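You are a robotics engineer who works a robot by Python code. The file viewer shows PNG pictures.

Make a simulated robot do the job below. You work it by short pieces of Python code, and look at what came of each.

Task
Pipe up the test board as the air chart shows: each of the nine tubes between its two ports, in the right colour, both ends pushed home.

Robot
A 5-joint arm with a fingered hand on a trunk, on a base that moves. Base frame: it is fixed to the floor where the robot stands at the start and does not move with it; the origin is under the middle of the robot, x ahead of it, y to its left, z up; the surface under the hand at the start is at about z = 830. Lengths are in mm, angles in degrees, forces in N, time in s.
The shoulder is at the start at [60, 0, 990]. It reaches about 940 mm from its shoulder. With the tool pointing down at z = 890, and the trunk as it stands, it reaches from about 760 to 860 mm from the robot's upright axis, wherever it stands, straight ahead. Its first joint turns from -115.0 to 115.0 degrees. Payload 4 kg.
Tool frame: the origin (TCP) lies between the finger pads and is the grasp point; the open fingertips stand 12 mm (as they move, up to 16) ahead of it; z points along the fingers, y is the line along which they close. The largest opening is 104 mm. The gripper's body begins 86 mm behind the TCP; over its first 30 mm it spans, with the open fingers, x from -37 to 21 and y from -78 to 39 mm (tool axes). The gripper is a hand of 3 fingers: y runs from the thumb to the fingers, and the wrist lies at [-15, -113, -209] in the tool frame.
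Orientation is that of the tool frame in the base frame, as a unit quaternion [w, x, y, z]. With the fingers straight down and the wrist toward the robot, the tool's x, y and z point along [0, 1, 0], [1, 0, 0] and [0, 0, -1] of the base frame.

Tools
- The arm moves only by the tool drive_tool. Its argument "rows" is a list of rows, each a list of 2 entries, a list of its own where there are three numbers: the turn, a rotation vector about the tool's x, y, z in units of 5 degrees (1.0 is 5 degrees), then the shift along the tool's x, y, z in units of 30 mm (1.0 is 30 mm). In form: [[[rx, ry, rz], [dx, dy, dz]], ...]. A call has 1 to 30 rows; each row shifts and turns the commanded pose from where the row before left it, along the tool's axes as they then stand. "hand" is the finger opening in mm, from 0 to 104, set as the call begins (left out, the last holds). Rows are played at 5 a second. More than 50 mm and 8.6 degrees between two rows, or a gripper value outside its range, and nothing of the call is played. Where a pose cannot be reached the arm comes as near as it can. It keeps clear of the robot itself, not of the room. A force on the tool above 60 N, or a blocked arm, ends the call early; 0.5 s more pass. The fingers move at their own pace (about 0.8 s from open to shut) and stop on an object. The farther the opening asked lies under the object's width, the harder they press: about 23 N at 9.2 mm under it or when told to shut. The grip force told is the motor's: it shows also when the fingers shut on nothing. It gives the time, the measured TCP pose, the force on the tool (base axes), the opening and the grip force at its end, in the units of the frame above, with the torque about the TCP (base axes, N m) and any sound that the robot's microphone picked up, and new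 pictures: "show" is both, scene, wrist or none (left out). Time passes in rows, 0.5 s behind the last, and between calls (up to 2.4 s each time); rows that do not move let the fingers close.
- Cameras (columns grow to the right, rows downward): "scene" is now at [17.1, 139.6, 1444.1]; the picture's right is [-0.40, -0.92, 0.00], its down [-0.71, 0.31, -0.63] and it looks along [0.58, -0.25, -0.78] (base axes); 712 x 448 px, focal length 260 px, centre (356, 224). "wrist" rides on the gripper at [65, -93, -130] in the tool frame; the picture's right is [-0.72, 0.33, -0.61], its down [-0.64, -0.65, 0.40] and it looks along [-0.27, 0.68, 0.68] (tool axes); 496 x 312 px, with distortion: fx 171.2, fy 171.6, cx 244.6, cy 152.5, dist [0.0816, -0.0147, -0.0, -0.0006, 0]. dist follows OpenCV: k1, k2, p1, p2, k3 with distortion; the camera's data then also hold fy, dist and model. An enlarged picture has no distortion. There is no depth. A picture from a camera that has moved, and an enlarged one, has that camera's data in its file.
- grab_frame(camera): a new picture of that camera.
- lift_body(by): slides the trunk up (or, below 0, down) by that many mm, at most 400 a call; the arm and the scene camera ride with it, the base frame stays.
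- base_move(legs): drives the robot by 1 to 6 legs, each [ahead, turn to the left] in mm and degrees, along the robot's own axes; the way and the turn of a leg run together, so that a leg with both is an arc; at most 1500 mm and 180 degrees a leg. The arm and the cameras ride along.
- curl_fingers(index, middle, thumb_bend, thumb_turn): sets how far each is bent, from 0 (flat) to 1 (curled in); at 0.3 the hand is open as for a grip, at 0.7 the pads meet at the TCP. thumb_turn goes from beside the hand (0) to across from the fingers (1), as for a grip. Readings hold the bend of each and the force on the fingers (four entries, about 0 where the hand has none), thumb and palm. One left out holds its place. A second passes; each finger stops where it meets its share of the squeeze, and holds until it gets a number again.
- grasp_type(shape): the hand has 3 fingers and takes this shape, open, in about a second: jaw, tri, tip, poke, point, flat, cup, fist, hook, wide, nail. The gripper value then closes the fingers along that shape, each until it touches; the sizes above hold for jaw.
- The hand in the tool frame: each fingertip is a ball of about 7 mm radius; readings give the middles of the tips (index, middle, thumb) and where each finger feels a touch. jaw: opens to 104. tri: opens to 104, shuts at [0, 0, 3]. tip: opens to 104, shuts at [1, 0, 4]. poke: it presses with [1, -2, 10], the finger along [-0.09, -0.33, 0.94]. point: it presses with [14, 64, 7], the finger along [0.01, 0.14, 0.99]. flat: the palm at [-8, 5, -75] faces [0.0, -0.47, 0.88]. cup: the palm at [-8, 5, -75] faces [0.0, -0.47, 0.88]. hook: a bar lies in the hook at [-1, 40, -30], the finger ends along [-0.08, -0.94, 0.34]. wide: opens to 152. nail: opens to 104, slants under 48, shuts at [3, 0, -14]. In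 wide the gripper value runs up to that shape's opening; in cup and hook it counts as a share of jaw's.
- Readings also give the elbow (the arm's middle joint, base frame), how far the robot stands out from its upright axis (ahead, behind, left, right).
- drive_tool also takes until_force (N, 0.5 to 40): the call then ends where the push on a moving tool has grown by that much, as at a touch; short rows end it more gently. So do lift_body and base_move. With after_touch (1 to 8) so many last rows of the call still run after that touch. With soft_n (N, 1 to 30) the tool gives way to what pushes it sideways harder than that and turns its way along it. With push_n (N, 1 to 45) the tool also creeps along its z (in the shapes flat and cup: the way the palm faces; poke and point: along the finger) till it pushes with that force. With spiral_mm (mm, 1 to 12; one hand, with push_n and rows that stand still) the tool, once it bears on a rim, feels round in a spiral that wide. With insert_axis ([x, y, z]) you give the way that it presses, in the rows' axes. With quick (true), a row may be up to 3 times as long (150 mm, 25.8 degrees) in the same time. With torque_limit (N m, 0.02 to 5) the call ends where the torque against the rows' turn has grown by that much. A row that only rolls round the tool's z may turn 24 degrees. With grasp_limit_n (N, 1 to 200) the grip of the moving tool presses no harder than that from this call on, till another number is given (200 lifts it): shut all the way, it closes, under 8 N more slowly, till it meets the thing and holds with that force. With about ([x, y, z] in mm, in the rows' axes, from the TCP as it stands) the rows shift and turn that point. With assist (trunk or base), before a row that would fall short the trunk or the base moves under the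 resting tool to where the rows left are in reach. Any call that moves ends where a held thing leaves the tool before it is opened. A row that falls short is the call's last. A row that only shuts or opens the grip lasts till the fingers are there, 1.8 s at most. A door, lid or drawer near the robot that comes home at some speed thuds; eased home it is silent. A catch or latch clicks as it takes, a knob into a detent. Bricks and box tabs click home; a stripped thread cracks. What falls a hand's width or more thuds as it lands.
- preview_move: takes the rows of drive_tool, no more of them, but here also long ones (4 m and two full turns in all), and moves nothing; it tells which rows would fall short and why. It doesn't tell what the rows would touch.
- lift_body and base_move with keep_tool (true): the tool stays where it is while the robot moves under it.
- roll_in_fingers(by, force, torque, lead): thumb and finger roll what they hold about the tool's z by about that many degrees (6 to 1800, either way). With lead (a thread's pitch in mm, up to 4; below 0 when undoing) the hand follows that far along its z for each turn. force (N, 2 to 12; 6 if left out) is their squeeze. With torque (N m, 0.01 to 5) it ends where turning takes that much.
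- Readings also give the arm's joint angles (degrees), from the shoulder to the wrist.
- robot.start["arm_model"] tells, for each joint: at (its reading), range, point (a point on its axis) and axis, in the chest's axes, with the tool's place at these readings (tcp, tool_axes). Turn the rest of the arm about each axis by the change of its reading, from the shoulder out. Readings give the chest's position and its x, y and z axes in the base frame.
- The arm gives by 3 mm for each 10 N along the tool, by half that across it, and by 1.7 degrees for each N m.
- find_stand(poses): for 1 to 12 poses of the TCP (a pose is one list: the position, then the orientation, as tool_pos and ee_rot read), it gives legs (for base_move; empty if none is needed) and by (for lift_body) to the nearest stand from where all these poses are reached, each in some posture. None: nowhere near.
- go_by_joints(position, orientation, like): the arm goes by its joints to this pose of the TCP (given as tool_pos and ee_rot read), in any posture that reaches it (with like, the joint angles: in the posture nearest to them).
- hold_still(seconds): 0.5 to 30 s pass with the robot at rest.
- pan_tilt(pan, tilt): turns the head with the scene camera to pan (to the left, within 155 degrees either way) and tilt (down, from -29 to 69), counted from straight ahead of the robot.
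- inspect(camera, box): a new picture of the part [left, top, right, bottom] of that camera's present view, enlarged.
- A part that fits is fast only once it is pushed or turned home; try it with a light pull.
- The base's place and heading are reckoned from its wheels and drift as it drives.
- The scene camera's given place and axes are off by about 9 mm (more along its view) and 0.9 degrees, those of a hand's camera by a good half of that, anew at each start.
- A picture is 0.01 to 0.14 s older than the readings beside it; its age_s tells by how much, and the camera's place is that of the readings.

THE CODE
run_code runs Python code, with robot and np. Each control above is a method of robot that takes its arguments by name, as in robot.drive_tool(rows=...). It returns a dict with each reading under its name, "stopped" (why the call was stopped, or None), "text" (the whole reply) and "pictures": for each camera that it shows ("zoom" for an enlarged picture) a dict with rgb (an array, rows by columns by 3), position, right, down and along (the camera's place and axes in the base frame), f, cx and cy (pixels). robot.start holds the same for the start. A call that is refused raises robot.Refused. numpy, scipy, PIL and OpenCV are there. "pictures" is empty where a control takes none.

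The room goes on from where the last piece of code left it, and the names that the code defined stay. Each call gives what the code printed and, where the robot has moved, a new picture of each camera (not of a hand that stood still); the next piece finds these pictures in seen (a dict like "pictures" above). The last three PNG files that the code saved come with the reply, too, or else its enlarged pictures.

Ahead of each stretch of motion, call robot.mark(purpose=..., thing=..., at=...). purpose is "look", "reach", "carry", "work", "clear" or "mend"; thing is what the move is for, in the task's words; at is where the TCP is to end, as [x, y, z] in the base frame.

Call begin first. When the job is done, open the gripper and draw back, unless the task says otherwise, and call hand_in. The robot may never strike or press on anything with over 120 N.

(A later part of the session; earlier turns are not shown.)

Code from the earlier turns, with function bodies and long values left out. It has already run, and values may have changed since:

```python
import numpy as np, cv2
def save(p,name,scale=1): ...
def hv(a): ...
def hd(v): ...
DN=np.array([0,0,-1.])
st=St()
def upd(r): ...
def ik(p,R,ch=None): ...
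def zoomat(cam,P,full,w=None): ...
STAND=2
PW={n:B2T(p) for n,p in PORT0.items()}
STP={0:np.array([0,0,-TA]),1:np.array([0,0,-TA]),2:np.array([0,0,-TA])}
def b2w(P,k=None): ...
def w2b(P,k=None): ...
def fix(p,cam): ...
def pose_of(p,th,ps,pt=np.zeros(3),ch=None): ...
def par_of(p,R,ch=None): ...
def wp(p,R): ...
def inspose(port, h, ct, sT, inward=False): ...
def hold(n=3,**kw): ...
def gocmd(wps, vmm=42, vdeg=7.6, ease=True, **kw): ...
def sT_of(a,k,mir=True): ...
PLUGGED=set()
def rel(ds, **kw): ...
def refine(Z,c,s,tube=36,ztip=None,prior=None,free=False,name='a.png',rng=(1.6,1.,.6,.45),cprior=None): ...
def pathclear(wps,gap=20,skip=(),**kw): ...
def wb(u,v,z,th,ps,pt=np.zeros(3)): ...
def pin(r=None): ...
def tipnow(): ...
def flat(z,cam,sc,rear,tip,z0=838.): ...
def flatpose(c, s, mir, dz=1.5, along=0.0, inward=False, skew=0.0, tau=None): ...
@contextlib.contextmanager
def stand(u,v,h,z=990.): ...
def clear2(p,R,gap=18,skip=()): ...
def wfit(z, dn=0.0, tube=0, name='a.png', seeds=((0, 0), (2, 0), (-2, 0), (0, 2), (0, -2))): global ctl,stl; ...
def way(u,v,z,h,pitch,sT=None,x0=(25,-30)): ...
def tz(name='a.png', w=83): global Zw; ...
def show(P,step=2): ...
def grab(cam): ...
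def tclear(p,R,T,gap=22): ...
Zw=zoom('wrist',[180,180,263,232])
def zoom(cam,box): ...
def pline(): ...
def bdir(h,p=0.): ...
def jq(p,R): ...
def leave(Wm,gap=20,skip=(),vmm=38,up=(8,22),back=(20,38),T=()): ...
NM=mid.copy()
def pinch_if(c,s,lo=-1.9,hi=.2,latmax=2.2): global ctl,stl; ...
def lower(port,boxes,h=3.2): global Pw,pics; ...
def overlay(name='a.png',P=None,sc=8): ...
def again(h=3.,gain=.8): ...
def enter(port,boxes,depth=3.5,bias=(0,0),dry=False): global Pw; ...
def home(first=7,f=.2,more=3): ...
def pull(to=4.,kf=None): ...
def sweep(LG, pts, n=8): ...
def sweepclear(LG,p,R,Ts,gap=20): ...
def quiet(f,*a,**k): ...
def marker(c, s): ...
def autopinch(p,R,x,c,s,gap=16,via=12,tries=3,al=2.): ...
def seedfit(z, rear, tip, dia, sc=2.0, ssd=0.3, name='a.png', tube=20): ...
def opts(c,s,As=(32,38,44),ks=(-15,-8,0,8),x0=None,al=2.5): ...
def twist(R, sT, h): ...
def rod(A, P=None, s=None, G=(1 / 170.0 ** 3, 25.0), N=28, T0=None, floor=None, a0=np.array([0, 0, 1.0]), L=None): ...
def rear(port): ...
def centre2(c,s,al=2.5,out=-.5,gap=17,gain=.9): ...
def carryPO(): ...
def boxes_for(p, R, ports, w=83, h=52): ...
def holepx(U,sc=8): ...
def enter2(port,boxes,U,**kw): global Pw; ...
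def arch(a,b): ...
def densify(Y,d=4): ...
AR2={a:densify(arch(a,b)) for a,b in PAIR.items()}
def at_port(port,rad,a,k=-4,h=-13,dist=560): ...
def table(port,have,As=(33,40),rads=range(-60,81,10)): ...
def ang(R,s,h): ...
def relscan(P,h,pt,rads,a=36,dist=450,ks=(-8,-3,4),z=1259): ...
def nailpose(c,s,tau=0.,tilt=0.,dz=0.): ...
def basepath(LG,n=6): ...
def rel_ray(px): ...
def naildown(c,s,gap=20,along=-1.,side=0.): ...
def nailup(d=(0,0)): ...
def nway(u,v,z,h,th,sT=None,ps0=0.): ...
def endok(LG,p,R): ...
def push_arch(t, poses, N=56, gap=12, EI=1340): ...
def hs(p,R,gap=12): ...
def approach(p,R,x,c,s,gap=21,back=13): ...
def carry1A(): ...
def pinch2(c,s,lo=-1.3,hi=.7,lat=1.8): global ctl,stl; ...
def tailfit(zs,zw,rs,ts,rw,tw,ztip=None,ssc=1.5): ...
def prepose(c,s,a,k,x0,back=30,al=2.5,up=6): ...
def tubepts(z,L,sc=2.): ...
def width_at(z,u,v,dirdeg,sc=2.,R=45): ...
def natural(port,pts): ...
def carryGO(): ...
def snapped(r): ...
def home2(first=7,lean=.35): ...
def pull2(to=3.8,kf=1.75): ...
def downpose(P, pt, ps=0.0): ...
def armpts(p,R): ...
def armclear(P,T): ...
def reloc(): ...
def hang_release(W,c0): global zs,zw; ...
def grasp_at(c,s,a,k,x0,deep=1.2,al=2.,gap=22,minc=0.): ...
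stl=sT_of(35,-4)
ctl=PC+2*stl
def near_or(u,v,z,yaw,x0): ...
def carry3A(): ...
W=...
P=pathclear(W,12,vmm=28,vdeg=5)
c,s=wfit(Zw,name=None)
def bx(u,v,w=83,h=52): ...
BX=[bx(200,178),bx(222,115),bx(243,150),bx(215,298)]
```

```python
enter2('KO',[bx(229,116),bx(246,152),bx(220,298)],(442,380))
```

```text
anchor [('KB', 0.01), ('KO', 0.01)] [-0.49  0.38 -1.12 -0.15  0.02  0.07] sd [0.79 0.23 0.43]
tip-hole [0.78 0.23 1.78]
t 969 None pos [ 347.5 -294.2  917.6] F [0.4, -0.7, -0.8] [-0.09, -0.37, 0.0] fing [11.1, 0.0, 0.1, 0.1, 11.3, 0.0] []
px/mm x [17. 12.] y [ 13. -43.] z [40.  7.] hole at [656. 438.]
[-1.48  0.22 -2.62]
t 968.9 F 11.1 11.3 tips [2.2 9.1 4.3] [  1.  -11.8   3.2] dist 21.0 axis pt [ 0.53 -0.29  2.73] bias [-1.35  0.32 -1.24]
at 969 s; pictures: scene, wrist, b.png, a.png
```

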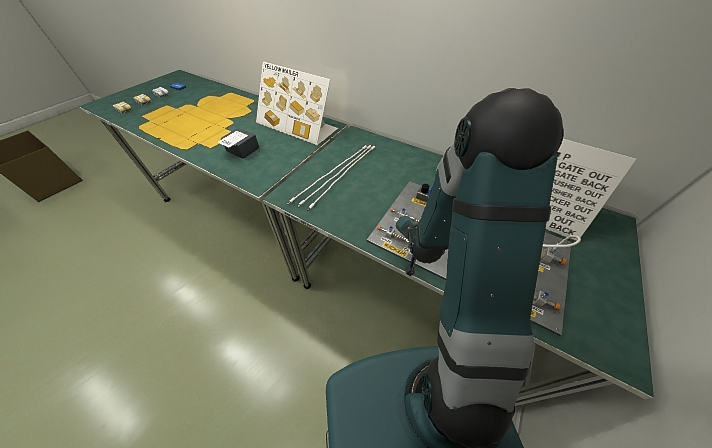

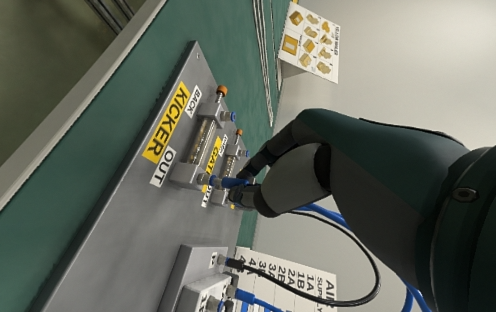

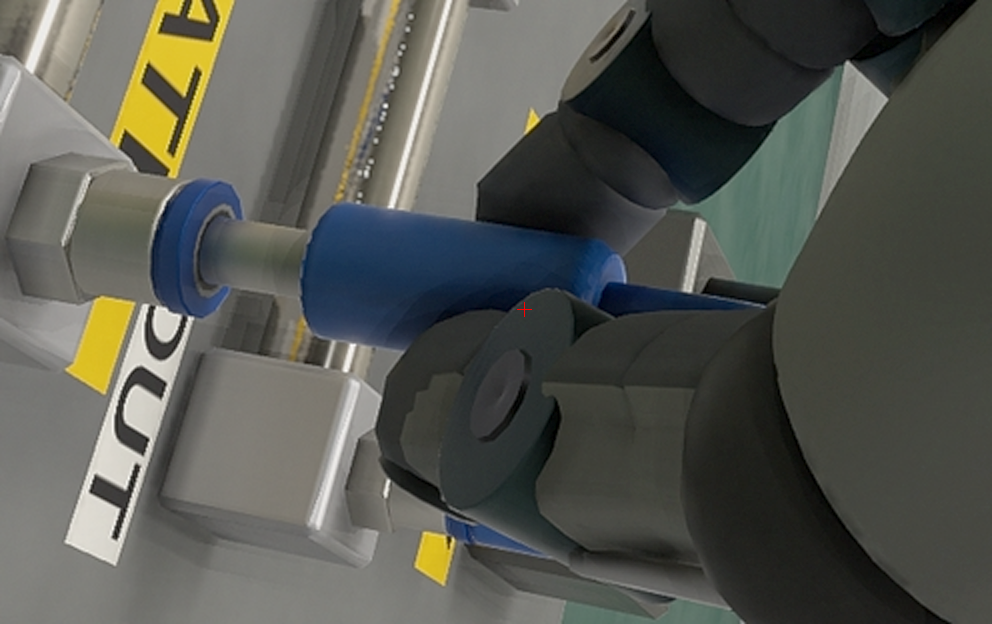

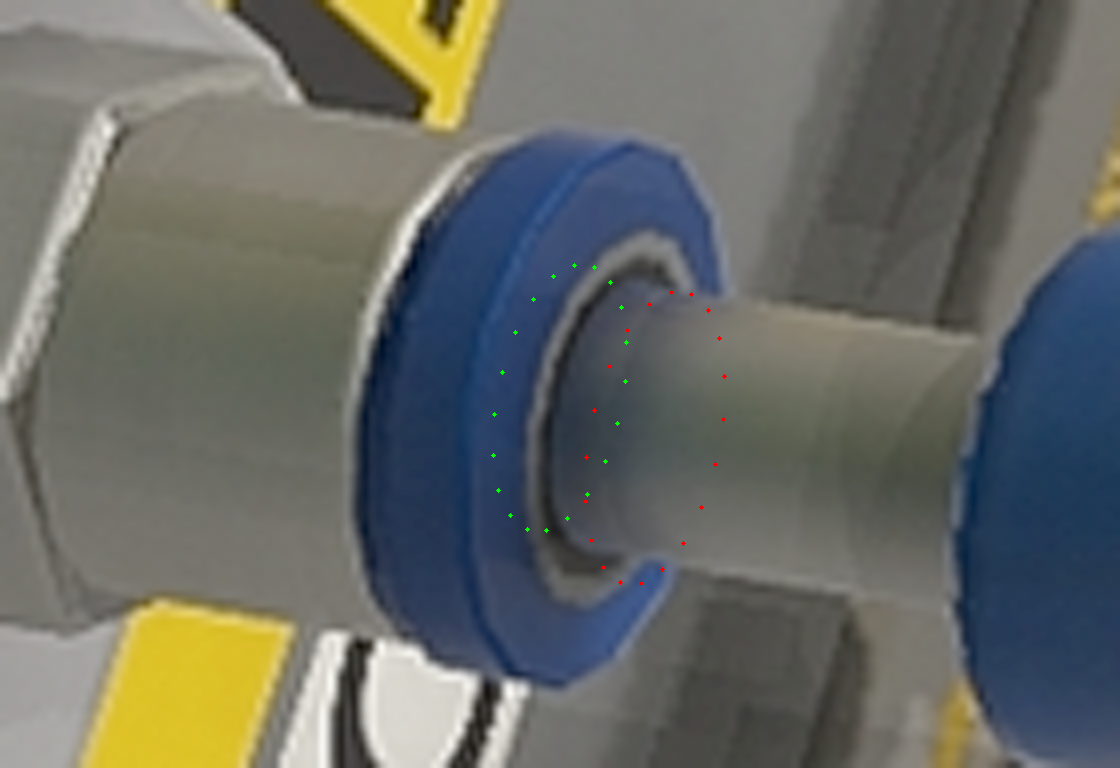

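```python
ok=home2(first=8)
```

```text
t 971 None pos [ 347.8 -295.7  905.4] F [1.1, 3.1, 9.9] [1.39, 3.53, 10.67] fing [24.3, 0.0, 0.1, 0.0, 20.5, 0.0] ['heard: snap']
t 971.2 F 24.3 20.5 tips [0.5 9.7 3.8] [  0.3 -10.3   1.9] dist 20.1 axis pt [ 0.92 -0.14  3.36] bias [0.65 0.13 0.63]
snap
at 971 s; pictures: scene, wrist, b.png
```

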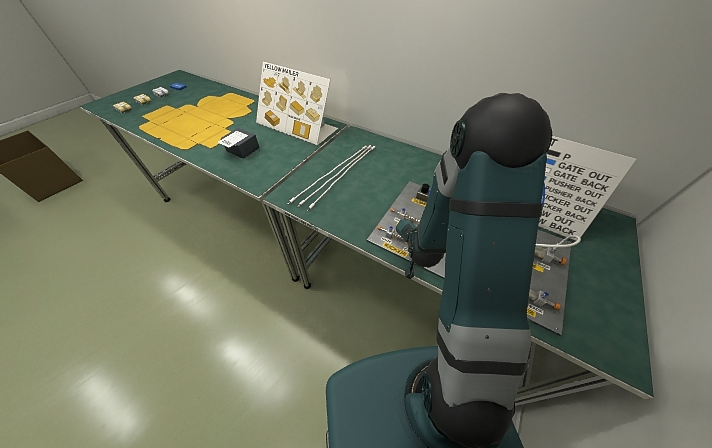

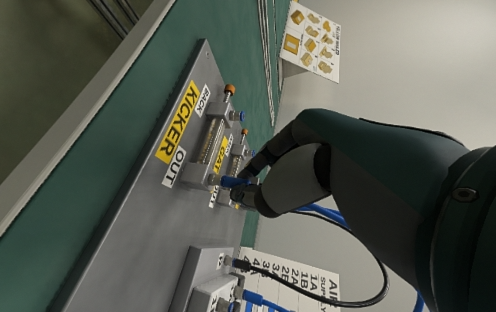

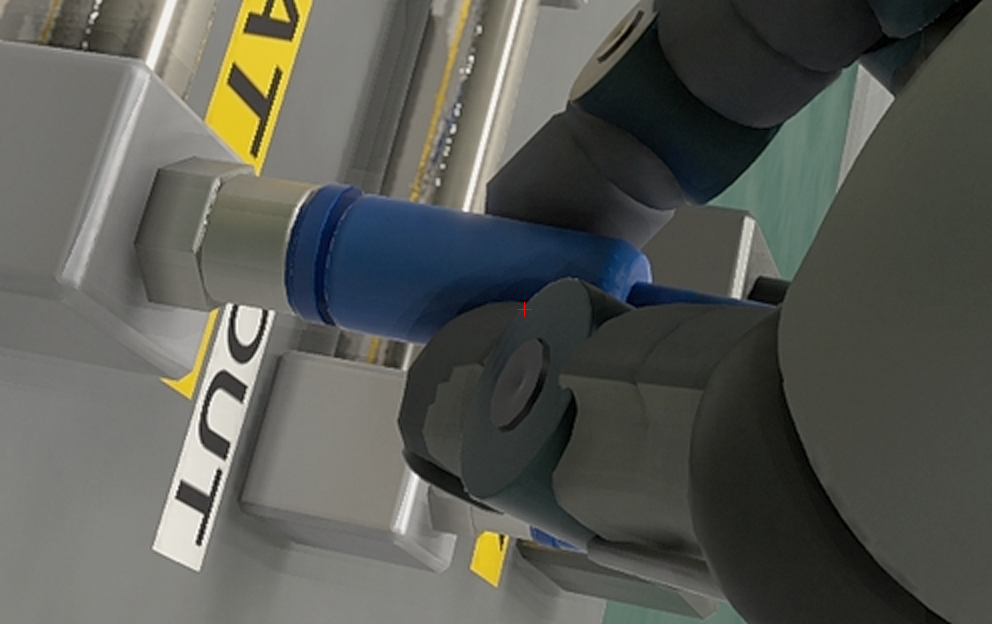

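```python
f=pull2(to=3.6,kf=1.9);print(f)
S=fix(grab('scene'),'scene');zs=zoom('scene',[265,160,385,236]);save(zs,'c.png',1.5)
```

```text
t 973 None pos [ 349.1 -295.1  907.3] F [0.6, -0.4, -5.0] [0.68, -0.34, -3.78] fing [20.2, 0.0, 0.0, 0.1, 20.5, 0.1] []
-3.78
at 973 s; pictures: scene, wrist, b.png, c.png
```

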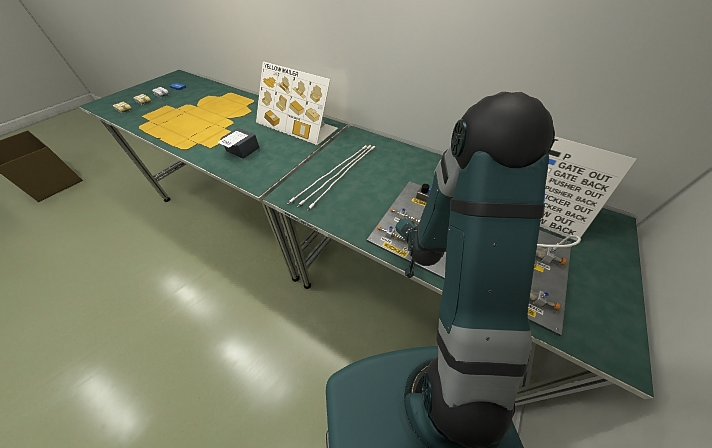

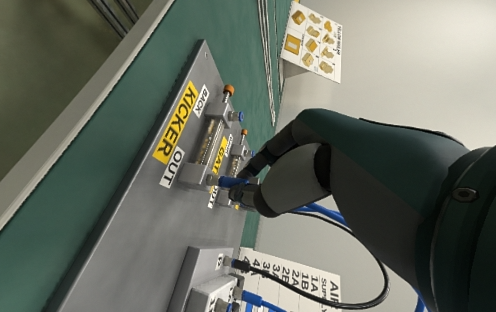

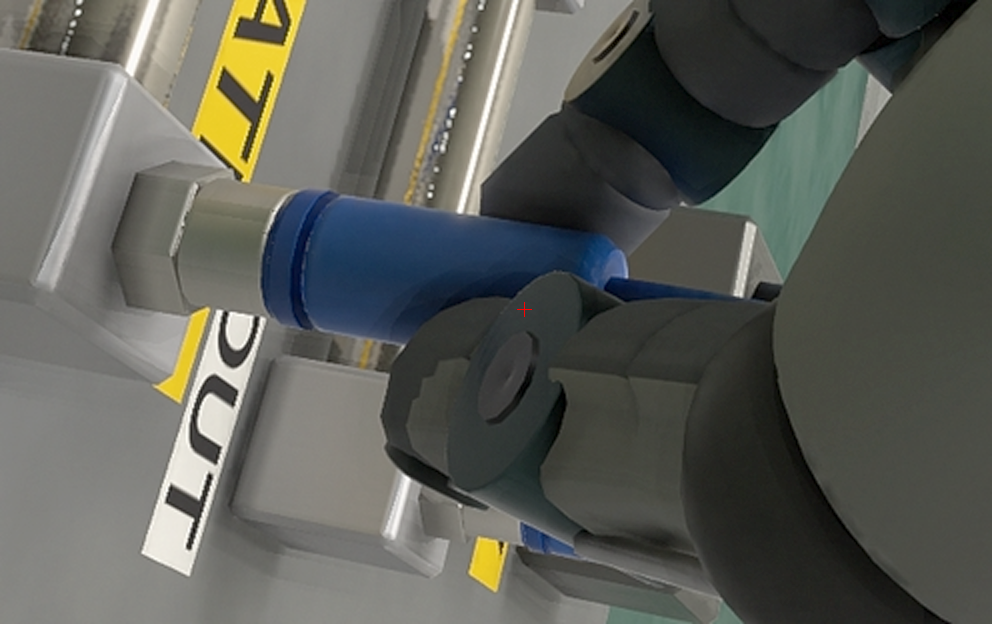

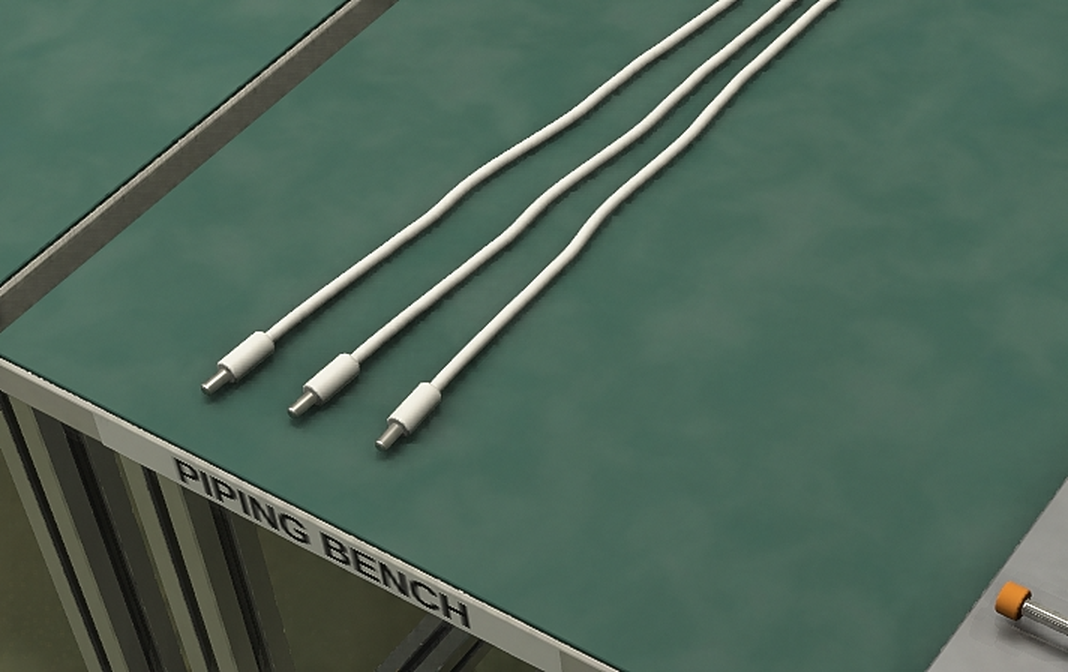

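```python
PLUGGED.add('KO')
WH=[]
for rr,tt in (((430,391),(382,445)),((348,361),(295,413)),((263,340),(207,389))):
    c_,s_=flat(zs,'scene',1.5,rr,tt);c_,s_,_=refine({'scene':zs},c_,s_,tube=15,ztip=832,name=None);WH.append((c_,s_));print(b2w(c_),hd(s_)+STP[STAND][2])
    for mir in (True,False):
        try:
            p,R,tau,sk=flatpose(c_,s_,mir);print('  mir',mir,'tau %.0f'%tau,np.round(par_of(p,R)),jq(p,R),(R.T@s_).round(2))
        except Exception as e: print('  mir',mir,e)
ct0=np.array([3,-1,5.]);st0=sT_of(38,-3)
for sh in ((-111,-557),(-111,-480),(-111,-400)):
  with stand(sh[0],sh[1],40,st.cp[2]):
    print('stand',sh)
    for port,others in (('1B',['1A','2A','3A','4B','2B','3B']),('GB',['1A','3A','3B']),('3B',['2A','3A','4B','1B','2B']),('KB',['3A','1B']),('2B',['2A','3A','4B','1B','3B']),('PB',['2A','4B'])):
        p,R=inspose(port,-14,ct0,st0);print('  ',port,jq(p,R),clear2(p,R,20,skip=(port,))[:2],{k:tclear(p,R,AR2[k],20)[0] for k in others})
```

```text
len 37.7 board [336.05 106.32 838.  ] hd base -179 rel radial 126 dist 741
cost 15 n [64] c [338.21 120.77 839.03] hd -176 pitch 5 sd [0.55 0.35 0.5 ] [1. 1.] 
[335.61 105.39 839.03] -173.5146816344133
  mir True tau -37 [ 36. -49.] (True, [-19, 64, 78, -15, -49]) [ 0.74  0.   -0.67]
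  mir False tau 43 [147. 125.] (False, [-16, 93, 12, 132, 126]) [-0.78  0.    0.62]
len 38.2 board [331.32 150.37 838.  ] hd base 178 rel radial 121 dist 776
cost 25 n [65] c [334.6  164.4  839.23] hd 180 pitch 6 sd [0.54 0.37 0.5 ] [1.2 1. ] 
[330.11 148.83 839.23] 182.36484013042963
  mir True tau -29 [ 41. -40.] (True, [-21, 69, 62, 0, -40]) [ 0.82 -0.   -0.57]
  mir False tau 32 [140. 137.] (False, [-19, 91, 12, 127, 137]) [-0.9   0.01  0.44]
len 37.5 board [321.77 192.71 838.  ] hd base 176 rel radial 117 dist 809
cost 32 n [65] c [327.37 207.03 839.19] hd -180 pitch 6 sd [0.55 0.41 0.51] [1.3 1.1] 
[321.04 191.11 839.19] -177.34224899862986
  mir True tau -27 [ 42. -38.] (True, [-23, 77, 46, 10, -38]) [ 0.84 -0.01 -0.54]
  mir False tau 29 [139. 140.] (False, [-21, 91, 12, 126, 140]) [-0.92  0.02  0.4 ]
stand (-111, -557)
   1B (True, [28, 33, 129, -36, -50]) (12.7, 28.7) {'1A': 51, '2A': 67, '3A': 42, '4B': 84, '2B': 14, '3B': 26}
   GB (True, [10, 43, 112, -28, -50]) (25.8, 38.2) {'1A': 57, '3A': 19, '3B': -34}
   3B (True, [36, 32, 131, -36, -50]) (11.9, 20.1) {'2A': 44, '3A': 48, '4B': 16, '1B': 5, '2B': -2}
   KB (True, [4, 35, 130, -38, -50]) (25.8, 38.1) {'3A': 55, '1B': 91}
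   2B (True, [32, 32, 130, -36, -50]) (13.7, 24.5) {'2A': 49, '3A': 62, '4B': 49, '1B': -8, '3B': 15}
   PB (True, [61, 31, 138, -42, -50]) (30.0, 43.0) {'2A': 15, '4B': 118}
stand (-111, -480)
   1B (True, [37, 32, 131, -36, -50]) (14.8, 31.2) {'1A': 47, '2A': 65, '3A': 35, '4B': 86, '2B': 16, '3B': 24}
   GB (True, [16, 40, 119, -32, -50]) (25.8, 38.3) {'1A': 60, '3A': 31, '3B': -26}
   3B (True, [45, 32, 130, -36, -50]) (14.8, 23.4) {'2A': 38, '3A': 44, '4B': 19, '1B': 3, '2B': 2}
   KB (True, [11, 32, 137, -43, -50]) (25.8, 38.1) {'3A': 59, '1B': 88}
   2B (True, [41, 32, 131, -36, -50]) (16.0, 26.3) {'2A': 46, '3A': 56, '4B': 51, '1B': -5, '3B': 17}
   PB (True, [69, 34, 131, -38, -50]) (30.1, 42.9) {'2A': 13, '4B': 116}
stand (-111, -400)
   1B (True, [46, 33, 130, -36, -50]) (17.4, 33.7) {'1A': 44, '2A': 62, '3A': 26, '4B': 88, '2B': 19, '3B': 22}
   GB (True, [24, 38, 124, -35, -50]) (25.8, 38.6) {'1A': 61, '3A': 45, '3B': -17}
   3B (True, [53, 34, 127, -34, -50]) (17.7, 26.6) {'2A': 32, '3A': 41, '4B': 22, '1B': 2, '2B': 5}
   KB (True, [20, 31, 143, -47, -50]) (25.8, 38.1) {'3A': 61, '1B': 86}
   2B (True, [49, 33, 129, -35, -50]) (18.7, 28.6) {'2A': 42, '3A': 45, '4B': 54, '1B': -5, '3B': 17}
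   PB (True, [77, 37, 122, -33, -50]) (30.2, 42.8) {'2A': 11, '4B': 115}
at 973 s; pictures: none, as the robot has not moved
```

```python
c,s=WH[0];s=hv(hd(s));c=np.r_[c[:2],838.]
for tau in (-20,-25,-30):
    p,R,t_,sk=flatpose(c,s,True,tau=tau);print(tau,'skew %.0f'%sk,np.round(par_of(p,R)),jq(p,R))
p,R,t_,sk=flatpose(c,s,True,tau=-30);pg=c-R@NM;SN=R.T@hv(hd(s)+sk);print(SN)
for v in (60,):
  for th in (40,50,60,70,80):
    w=nway(167,v,808,-172,th,ps0=-40);p_,R_=pose_of(w[:3],w[3],w[4]);print(th,w.round(),'pitch %.0f'%np.degrees(np.arcsin((R_@SN)[2])),jq(p_,R_),clear2(p_,R_,14))
opts(w2b(np.array([176,62,780.])),bdir(-172,-35),As=(39,),ks=(-8,-3,3))
```

```text
-20 skew -14 [ 45. -29.] (True, [-18, 65, 70, 1, -29])
-25 skew -10 [ 43. -35.] (True, [-19, 64, 72, -3, -35])
-30 skew -5 [ 41. -41.] (True, [-19, 64, 74, -8, -41])
[ 0.87 -0.01 -0.5 ]
40 [176.  86. 796.  40. -36.] pitch 3 (True, [-29, 59, 100, -29, -36]) (81.9, 85.4, [0.0, -20.0, -13.0])
50 [176.  85. 795.  50. -37.] pitch 7 (True, [-29, 58, 94, -12, -37]) (82.3, 85.2, [0.0, -20.0, -13.0])
60 [175.  83. 795.  60. -39.] pitch 11 (True, [-29, 59, 87, 4, -39]) (82.4, 84.7, [0.0, -20.0, -13.0])
70 [174.  81. 794.  70. -41.] pitch 15 (True, [-29, 62, 77, 21, -41]) (82.1, 83.9, [0.0, -20.0, -13.0])
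80 [174.  79. 795.  80. -44.] pitch 19 (True, [-29, 68, 64, 38, -44]) (81.6, 82.8, [0.0, -20.0, -13.0])
39 -8 [85.  8.] (True, [-26, 74, 53, 48, 8]) (72.3, 32.7, [-3.0, 26.0, -82.0])
39 -3 [92.  8.] (True, [-26, 83, 34, 64, 8]) (73.9, 28.7, [-3.0, 26.0, -82.0])
at 973 s; pictures: none, as the robot has not moved
```

```python
opts(w2b(np.array([176,10,780.])),bdir(-165,-35),As=(39,),ks=(-8,-3,3))
p,R,t_,sk=flatpose(c,s,True,tau=-27);pg=c-R@NM;SN=R.T@hv(hd(s)+sk);x=par_of(pg,R);print(sk,x,SN)
Wm=[wb(285,-265,950,38,-50),wb(290,-120,945,38,-45),np.r_[pg+[0,-45,70],x]]
th,ps=par_of(st.p,st.R);W0=[np.r_[st.p-st.R[:,2]*b+[0,0,u_],th,ps] for b,u_ in zip((20,45),(5,12))]
print([b2w(w[:3]).round() for w in W0])
st.cmd=None;P=pathclear(W0+Wm,24,skip=('KO',),vmm=42)
print([tclear(a,b,AR2['3A'],24)[0] for a,b in P])
```

```text
39 -8 [86. -0.] (True, [-24, 67, 69, 40, 0]) (75.1, 38.9, [-12.0, 33.0, -72.0])
39 -3 [92. -1.] (True, [-24, 71, 59, 51, -1]) (76.8, 36.8, [-3.0, 26.0, -82.0])
39 3 [99. -1.] (True, [-24, 79, 44, 66, -1]) (78.9, 32.3, [-4.0, 13.0, -90.0])
-7.770910427906698 (np.float64(42.27882742050522), np.float64(-38.23246245303109)) [ 0.89 -0.01 -0.45]
[array([ 352., -305.,  927.]), array([ 336., -300.,  953.])]
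n 13 all ok False qmin [-16.  19.   0.  84.   0. -45. -54.] qmax [ 10.  54.   0. 148.   0.  -6. -38.]
[47.7, 76.8, 83.7, 83.4, 85.9, 90.0, 93.4, 95.9, 88.1, 77.8, 65.6, 55.6, 50.8]
[12, 32, 66, 86, 109, 139, 172, 190, 203, 215, 229, 242, 249]
at 973 s; pictures: none, as the robot has not moved
```

```python
Wm=[wb(322,-250,955,40,-50),wb(315,-110,945,40,-45),np.r_[pg+[0,-30,60],x]]
st.cmd=None;P=pathclear(W0+Wm,24,skip=('KO',),vmm=42);print([tclear(a,b,AR2['3A'],24)[0] for a,b in P])
if all(ik(*a)[2] for a in P):
    robot.mark(purpose='clear',thing='blue tube end in KICKER OUT',at=Wm[-1][:3].round().tolist())
    r=leave(Wm,gap=24,skip=('KO',),vmm=42,up=(5,12),back=(20,45))
    cm=st.cmd;upd(robot.grasp_type(shape='nail'));st.cmd=cm
    Wf=fix(grab('wrist'),'wrist');zw=zoomat('wrist',c,Wf);save(zw,'b.png',2)
```

```text
n 13 all ok True qmin [-17.  20.   0.  80.   0. -45. -54.] qmax [ 10.  56.   0. 145.   0.  -5. -38.]
[47.1, 76.0, 65.5, 67.5, 68.2, 82.3, 86.5, 93.2, 83.5, 71.4, 57.6, 46.3, 40.8]
[12, 28, 47, 75, 109, 144, 171, 189, 205, 219, 236, 251, 258]
n 13 all ok True qmin [-17.  20.   0.  80.   0. -45. -54.] qmax [ 10.  56.   0. 145.   0.  -5. -38.]
[47.1, 76.0, 65.5, 67.5, 68.2, 82.3, 86.5, 93.2, 83.5, 71.4, 57.6, 46.3, 40.8]
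t 974 None pos [ 349.3 -294.9  907.5] F [0.2, 0.2, 0.9] None fing [0.0, 0.1, 0.0, 0.0, 0.0, 0.0] []
t 977 stop None pos [345.3  92.8 887.6] err [-1.99  0.29  1.59] rot err 0.3 F [0.3, 0.5, 0.4] gap 27.2 grip 0.0
at 978 s; pictures: scene, wrist, b.png
```

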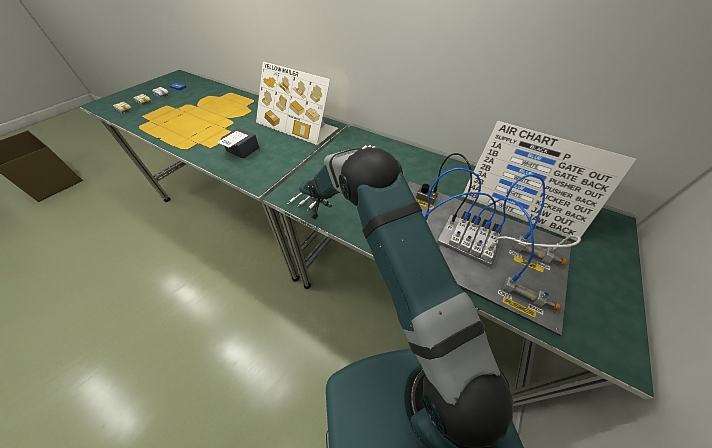

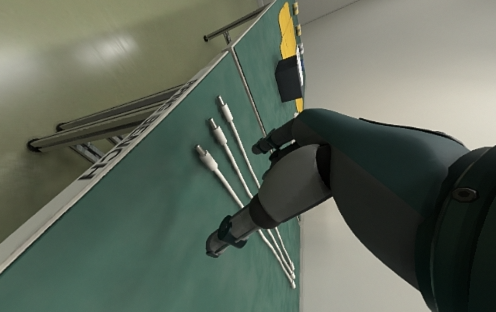

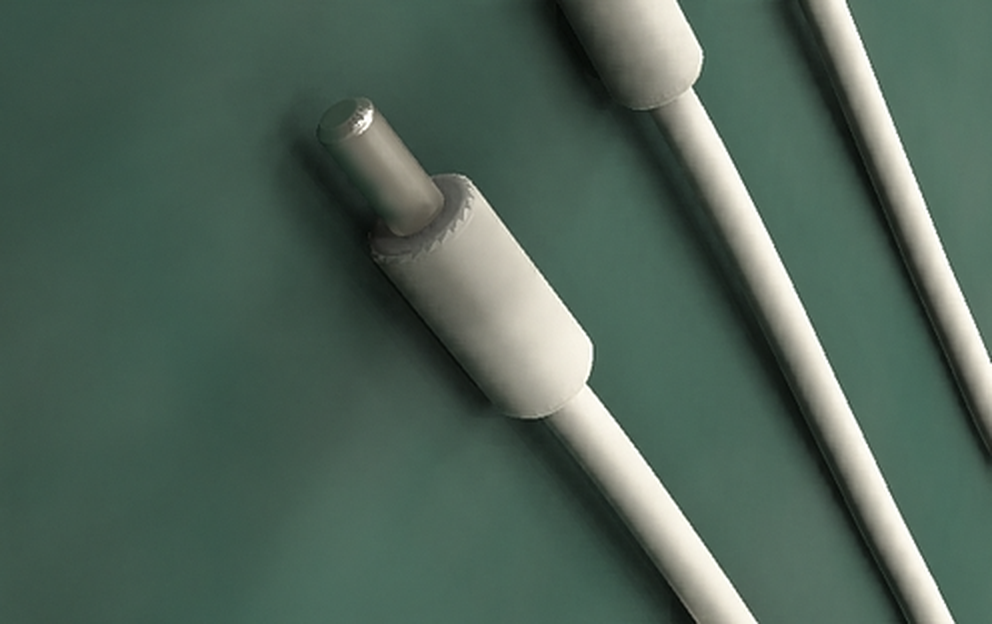

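```python
c1,s1=flat(zw,'wrist',2,(545,376),(345,120))
c1,s1,_=refine({'wrist':zw},c1,s1,tube=15,ztip=None,name='a.png',ssd=.2);print(b2w(c1),hd(s1)+STP[STAND][2])
c2,s2,_=refine({'wrist':zw},c1,s1,tube=15,ztip=831.5,name=None,ssd=.2);print(b2w(c2),hd(s2)+STP[STAND][2])
S=fix(grab('scene'),'scene');zs=zoom('scene',[415,140,595,290]);save(zs,'c.png',1.5)
```

```text
len 37.7 board [333.54 105.34 838.  ] hd base 180 rel radial 124 dist 739
cost 23 n [65] c [337.2  121.83 836.93] hd -180 pitch 0 sd [0.57 0.55 0.61] [1.  0.7] 
[334.55 106.41 836.93] -177.46535913966994
cost 19 n [65] c [336.66 121.34 837.47] hd -179 pitch 1 sd [0.41 0.38 0.42] [0.9 0.7] 
[334.04 105.9  837.47] -176.81811490800342
at 978 s; pictures: a.png, c.png
```

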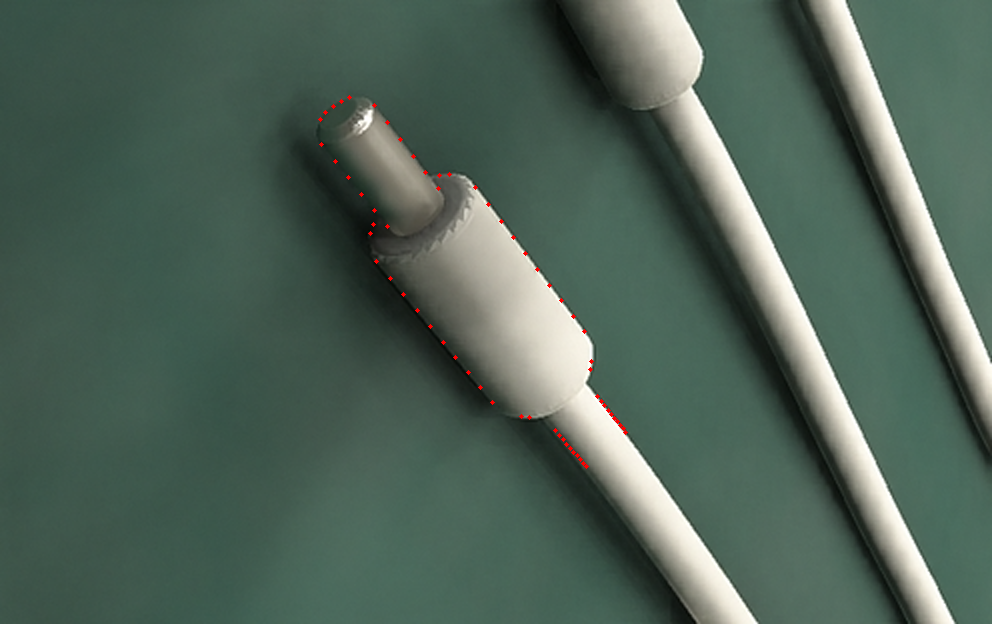

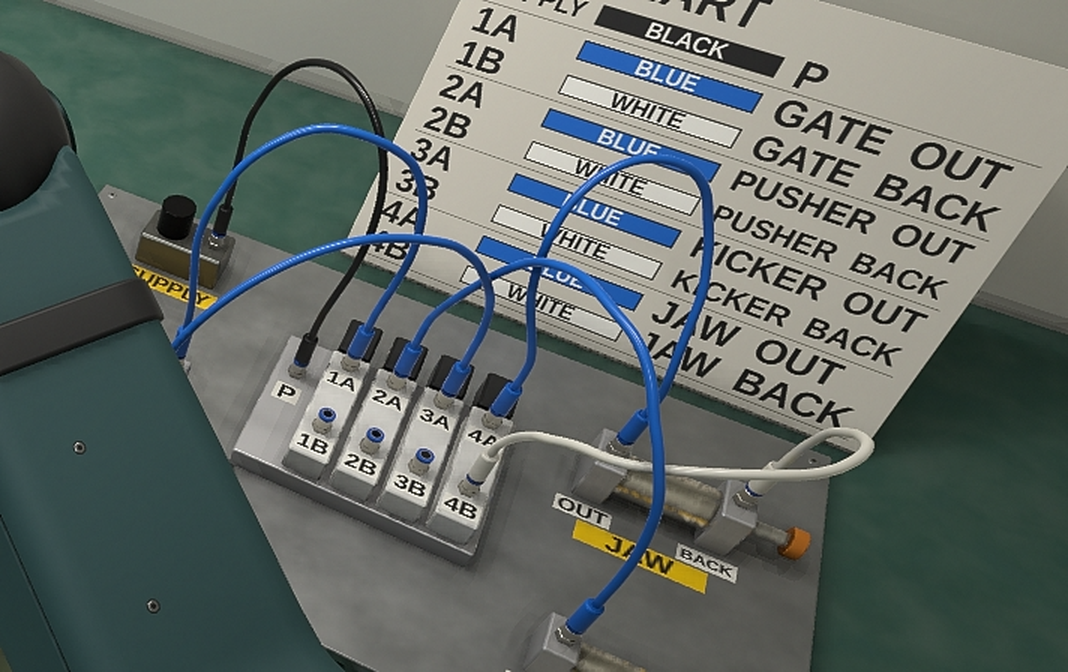

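```python
c=np.r_[c2[:2],838.];s=hv(hd(s2))
p,R,t_,sk=flatpose(c,s,True,tau=-27);pg=c-R@NM;SN=R.T@hv(hd(s)+sk);x=par_of(pg,R);print(sk,x,SN)
robot.mark(purpose='reach',thing='white tube for 1B',at=pg.round().tolist())
gocmd([np.r_[pg+[0,0,28],x]],vmm=12,hand=22);print(st.r['fingertips'],st.r['finger_gap'])
r=naildown(c,s,gap=22,along=0.,side=0.);tz('b.png')
```

```text
-4.362571433899369 (np.float64(42.27882932444976), np.float64(-38.23266123257763)) [ 0.89 -0.01 -0.45]
t 979 stop None pos [342.7 123.5 855.7] err [-3.04  0.39  1.69] rot err 0.2 F [-0.1, 0.0, 0.0] gap 28.8 grip 0.1
[[1.7, 19.6, -14.3], [-8.9, -3.6, -47.3], [1.7, -23.9, -15.4]] 28.8
t 980 None pos [345. 124. 832.] F [-0.7, -0.7, 0.6] None fing [0.0, 0.0, 0.1, 0.1, 0.0, 0.1] []
rest [ 0.54 -2.39 -5.5 ]
t 982 stopped in row 5: the force on the tool changed by as much as was asked; the commanded pose now lies on the row's line, as far along as the tool got pos [345.6 121.1 827.4] F [0.4, 0.1, 2.4] None fing [0.1, 0.1, 0.1, 0.0, 1.7, 0.0] []
[array([334.46, 123.4 , 839.33]), array([333.74,  87.4 , 838.43])]
at 982 s; pictures: scene, wrist, b.png
```

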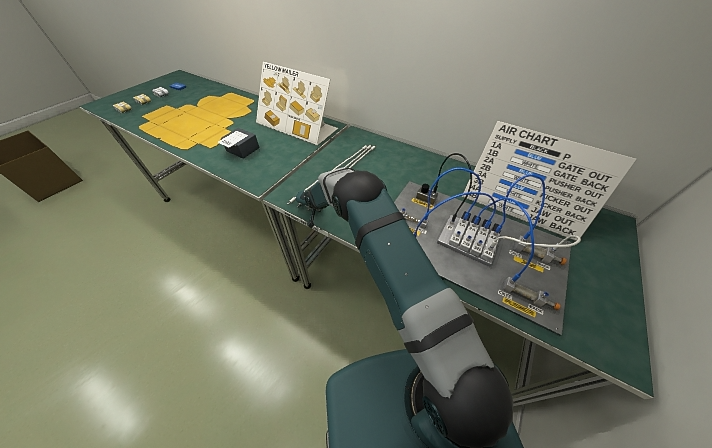

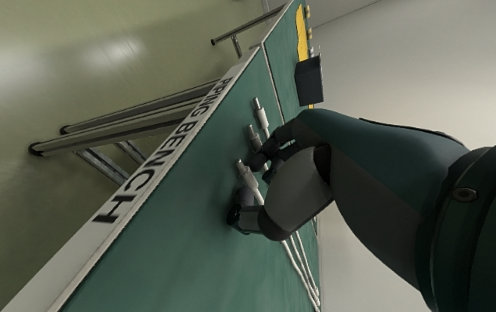

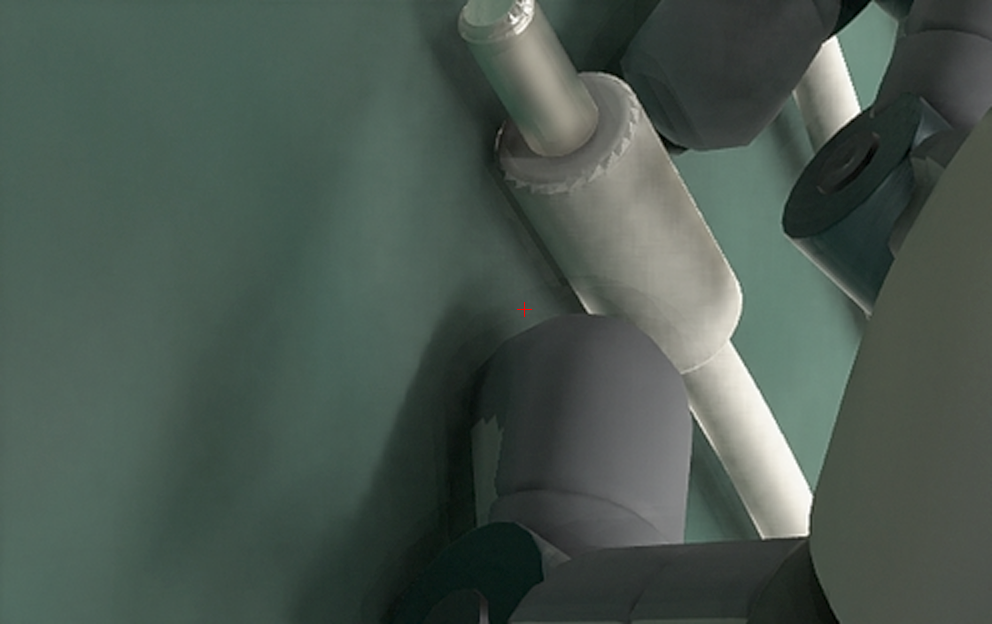

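```python
def nailup2(d=(0,0)):
    try: hold(5,hand=0,grasp_limit_n=5,push_n=3,insert_axis=(st.R.T@DN).round(3).tolist())
    except robot.Refused as e: print('refused',e);hold(5,hand=0,grasp_limit_n=5,push_n=3)
    r=rel([[0,0,8],[d[0]*.3,d[1]*.3,8],[d[0]*.7,d[1]*.7,6]],grasp_limit_n=8);pin();print(st.r['finger_gap']);tz('b.png')
nailup2(d=(s*10)[:2])
```

```text
t 984 None gap 8.0 grip 4.4 [6.7, 0.0, 0.0, 0.0, 5.3, 0.1] [[3.6, 9.9, -13.9], [-8.1, -3.5, -56.2], [3.0, -12.7, -16.2]] [[2.6, 4.4, -9.6], None, [2.9, -7.2, -13.0]] [1.02, 0.31, 3.18]
t 985 None pos [336.  121.1 847.6] F [0.0, 0.6, -0.2] None fing [4.0, 0.1, 0.0, 0.0, 3.9, 0.0] []
t 985.4 F 4.0 3.9 tips [  4.8   8.8 -13. ] [  3.5 -12.9 -15.5] dist 21.9 axis pt [  0.75  -1.01 -11.63] bias [-3.39  0.67  2.54]
6.6
at 985 s; pictures: scene, wrist, b.png
```

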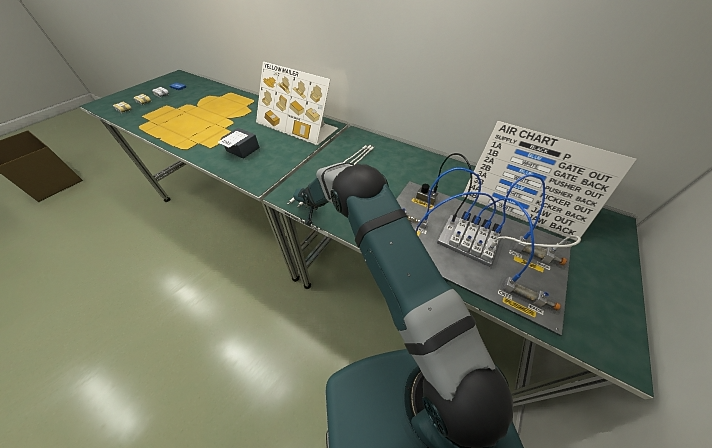

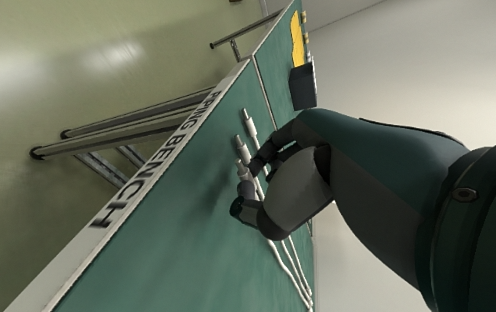

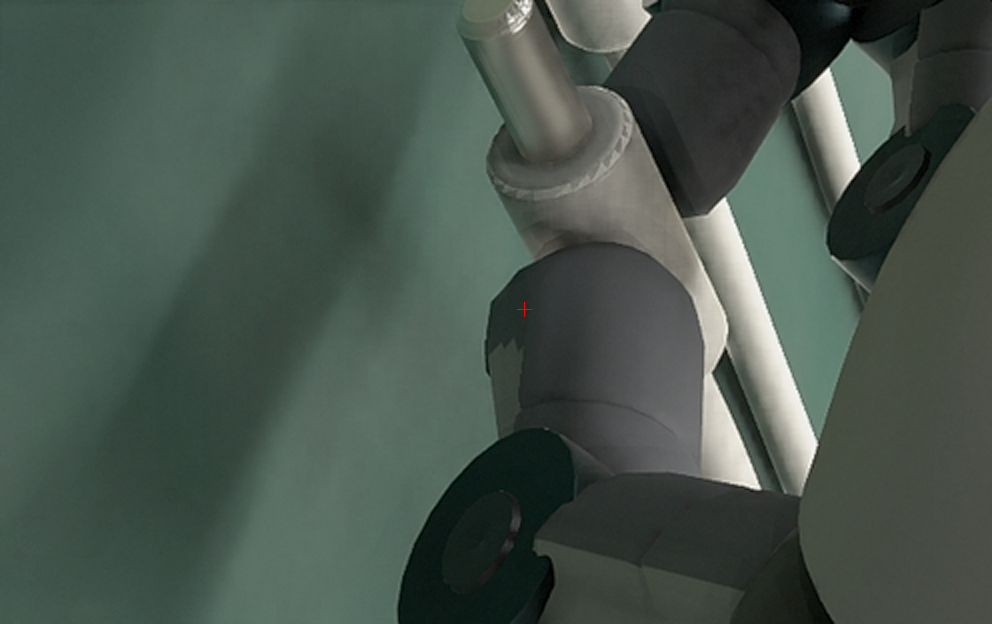

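```python
W=[nway(285,80,858,-172,41,ps0=-38),nway(228,42,850,-167,38,ps0=-38),nway(188,17,830,-165,36,ps0=-40),nway(167,6,810,-165,35,ps0=-40)]
for w in W: p_,R_=pose_of(w[:3],w[3],w[4]);print(w.round(),'pitch %.0f'%np.degrees(np.arcsin((R_@SN)[2])),jq(p_,R_))
P=pathclear(W,14,vmm=24)
robot.mark(purpose='carry',thing='white tube for 1B, end out over the bench edge',at=W[-1][:3].round().tolist())
r=gocmd(W,vmm=24,vdeg=5);pin();tz('b.png')
```

```text
[297. 100. 847.  41. -48.] pitch -7 (True, [-21, 58, 86, -13, -48])
[239.  66. 840.  38. -51.] pitch -11 (True, [-24, 54, 102, -28, -51])
[197.  43. 820.  36. -51.] pitch -12 (True, [-26, 54, 110, -38, -51])
[176.  34. 800.  35. -49.] pitch -12 (True, [-28, 57, 112, -44, -49])
n 10 all ok True qmin [-28.  53.   0.  77.   0. -44. -51.] qmax [-19.  62.   0. 112.   0.  -7. -41.]
[3.1, 3.6, 3.3, 1.4, 6.8, 25.0, 42.3, 59.0, 71.1, 77.1]
t 988 stop None pos [175.2  33.1 797.8] err [-0.59 -0.59 -2.29] rot err 0.3 F [0.2, -0.6, 1.3] gap 6.5 grip 3.4
t 988.1 F 3.2 3.3 tips [  3.1   8.4 -13.6] [  3.5 -12.9 -15.5] dist 21.4 axis pt [ 2.31 -0.47 -9.22] bias [-1.18  0.77  5.27]
at 988 s; pictures: scene, wrist, b.png
```

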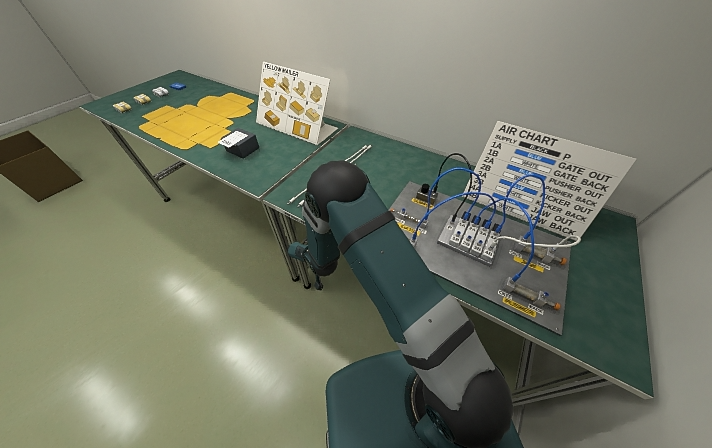

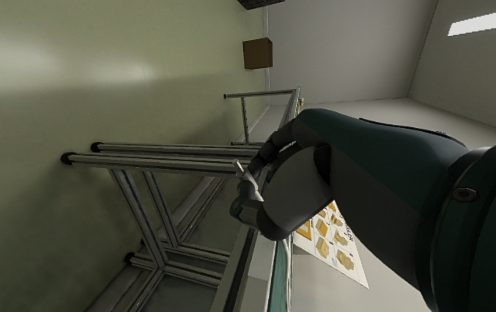

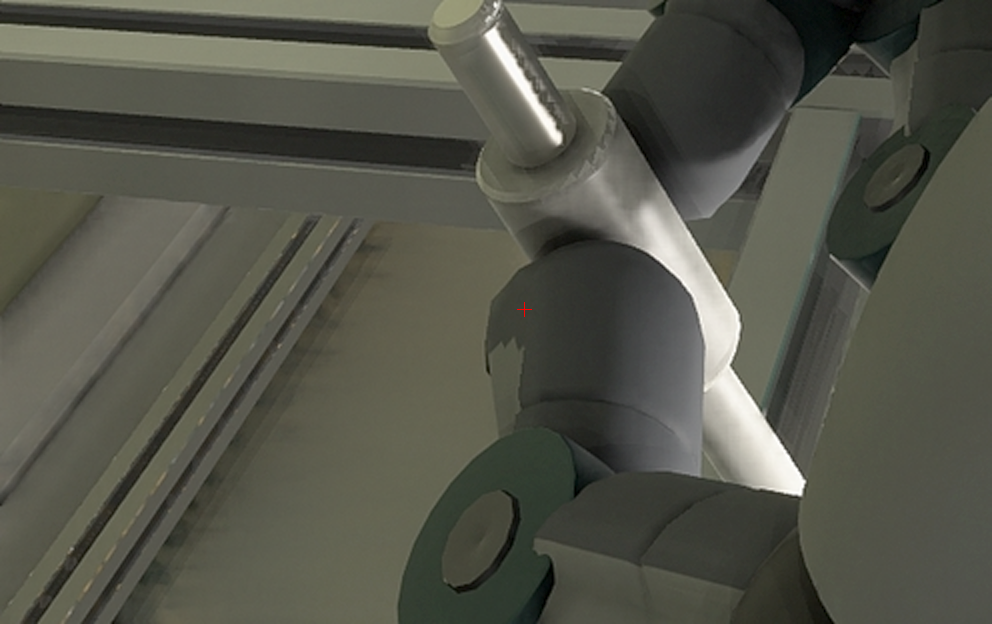

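```python
c0=w2b(np.array([178,10,777.]));s0=bdir(-161,-37)
p,R,x,pp=prepose(c0,s0,39,-5,(90,0),back=34,up=8);print(x,b2w(pp),jq(pp,R))
W=[np.r_[st.p+[-3,0,16],48,-40],np.r_[pp+[0,0,6],72,-16],np.r_[pp,x]];P=pathclear(W,32,vmm=22,vdeg=8)
robot.mark(purpose='reach',thing='hanging end of the white tube for 1B',at=p.round().tolist())
hang_release(W,c0)
```

```text
[86.42 -5.67] [163.3   33.9  809.14] (True, [-27, 66, 64, 46, -3])
n 10 all ok True qmin [-28.  51.   0.  64.   0. -38. -47.] qmax [-27.  67.   0. 112.   0.  46.  -6.]
[76.0, 79.2, 83.0, 87.9, 88.0, 84.9, 80.7, 75.0, 69.2, 66.0]
t 990 None gap 32.2 grip 0.1 [0.1, 0.0, 0.0, 0.0, 0.0, 0.1] [[2.0, 23.0, -14.5], [-9.3, -4.4, -48.1], [2.2, -24.1, -15.2]] None [0.04, -0.08, 0.06]
t 992 stop None pos [163.8  58.  808.9] err [ 0.84  1.18 -0.24] rot err 0.4 F [0.7, 0.0, -0.3] gap 32.2 grip 0.1
(64.9, [-12.0, 33.0, -72.0])
at 993 s; pictures: scene, wrist, a.png
```

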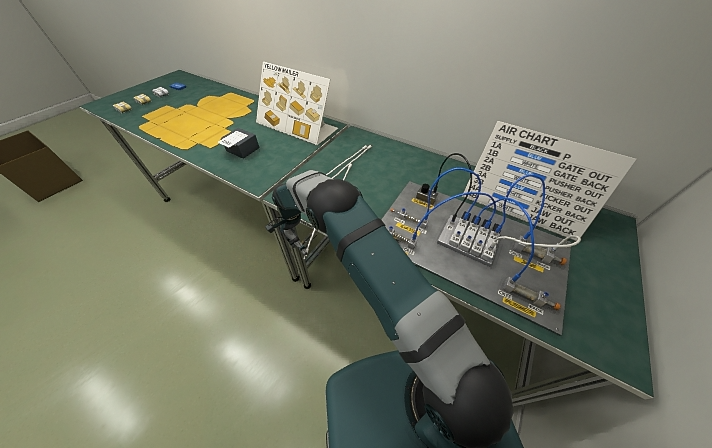

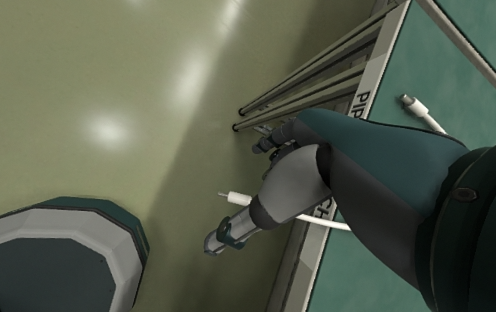

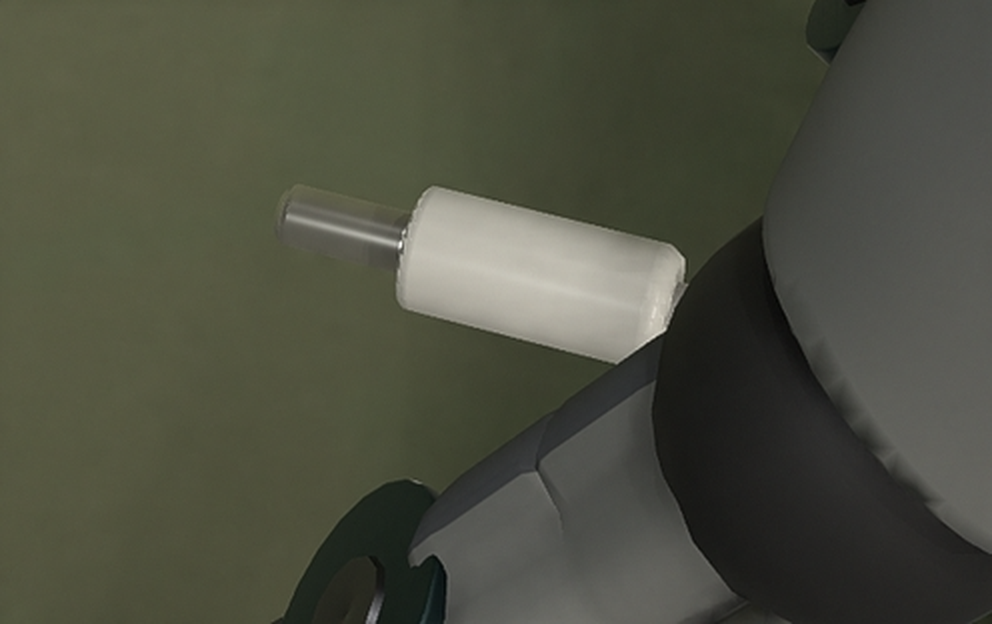

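```python
c,s=seedfit(zw,(668,305),(278,212),123,tube=0)
S=fix(grab('scene'),'scene');zs=zoomat('scene',c,S)
c2,s2,_=refine({'scene':zs,'wrist':zw},c,s,tube=0,name='d.png');print(b2w(c2),hd(s2)+STP[STAND][2])
opts(c,s,As=(36,39),ks=(-8,-3,3),x0=(86,-5))
```

```text
cost 3 n [35] c [175.08  39.36 786.22] hd -170 pitch -38 sd [0.37 0.16 0.87] [0.2 1.7] 
score 72 board [176.16  16.98 786.22] hd -168 pitch -38
outward 29.7 along 5.4 toward index 2.3 skew -0 a,k [43.  1.]
cost 17 n [26, 36] c [176.37  38.81 783.15] hd -171 pitch -34 sd [0.14 0.05 0.21] [0.3 0.8] 
[177.48  16.49 783.15] -168.81517688828072
36 -8 [83.  3.] (True, [-24, 65, 72, 36, 3]) (70.8, 36.5, [-12.0, 33.0, -72.0])
36 -3 [89.  3.] (True, [-24, 69, 62, 47, 3]) (72.1, 34.2, [-3.0, 26.0, -82.0])
36 3 [97.  4.] (True, [-24, 77, 47, 63, 4]) (73.7, 29.7, [-3.0, 26.0, -82.0])
39 -8 [80. -0.] (True, [-25, 63, 75, 32, 0]) (72.2, 42.0, [-12.0, 33.0, -72.0])
39 -3 [86. -1.] (True, [-25, 67, 66, 43, -1]) (73.5, 40.0, [-12.0, 33.0, -72.0])
39 3 [94. -1.] (True, [-25, 74, 53, 56, -1]) (75.2, 37.1, [-3.0, 26.0, -82.0])
at 993 s; pictures: a.png, d.png
```

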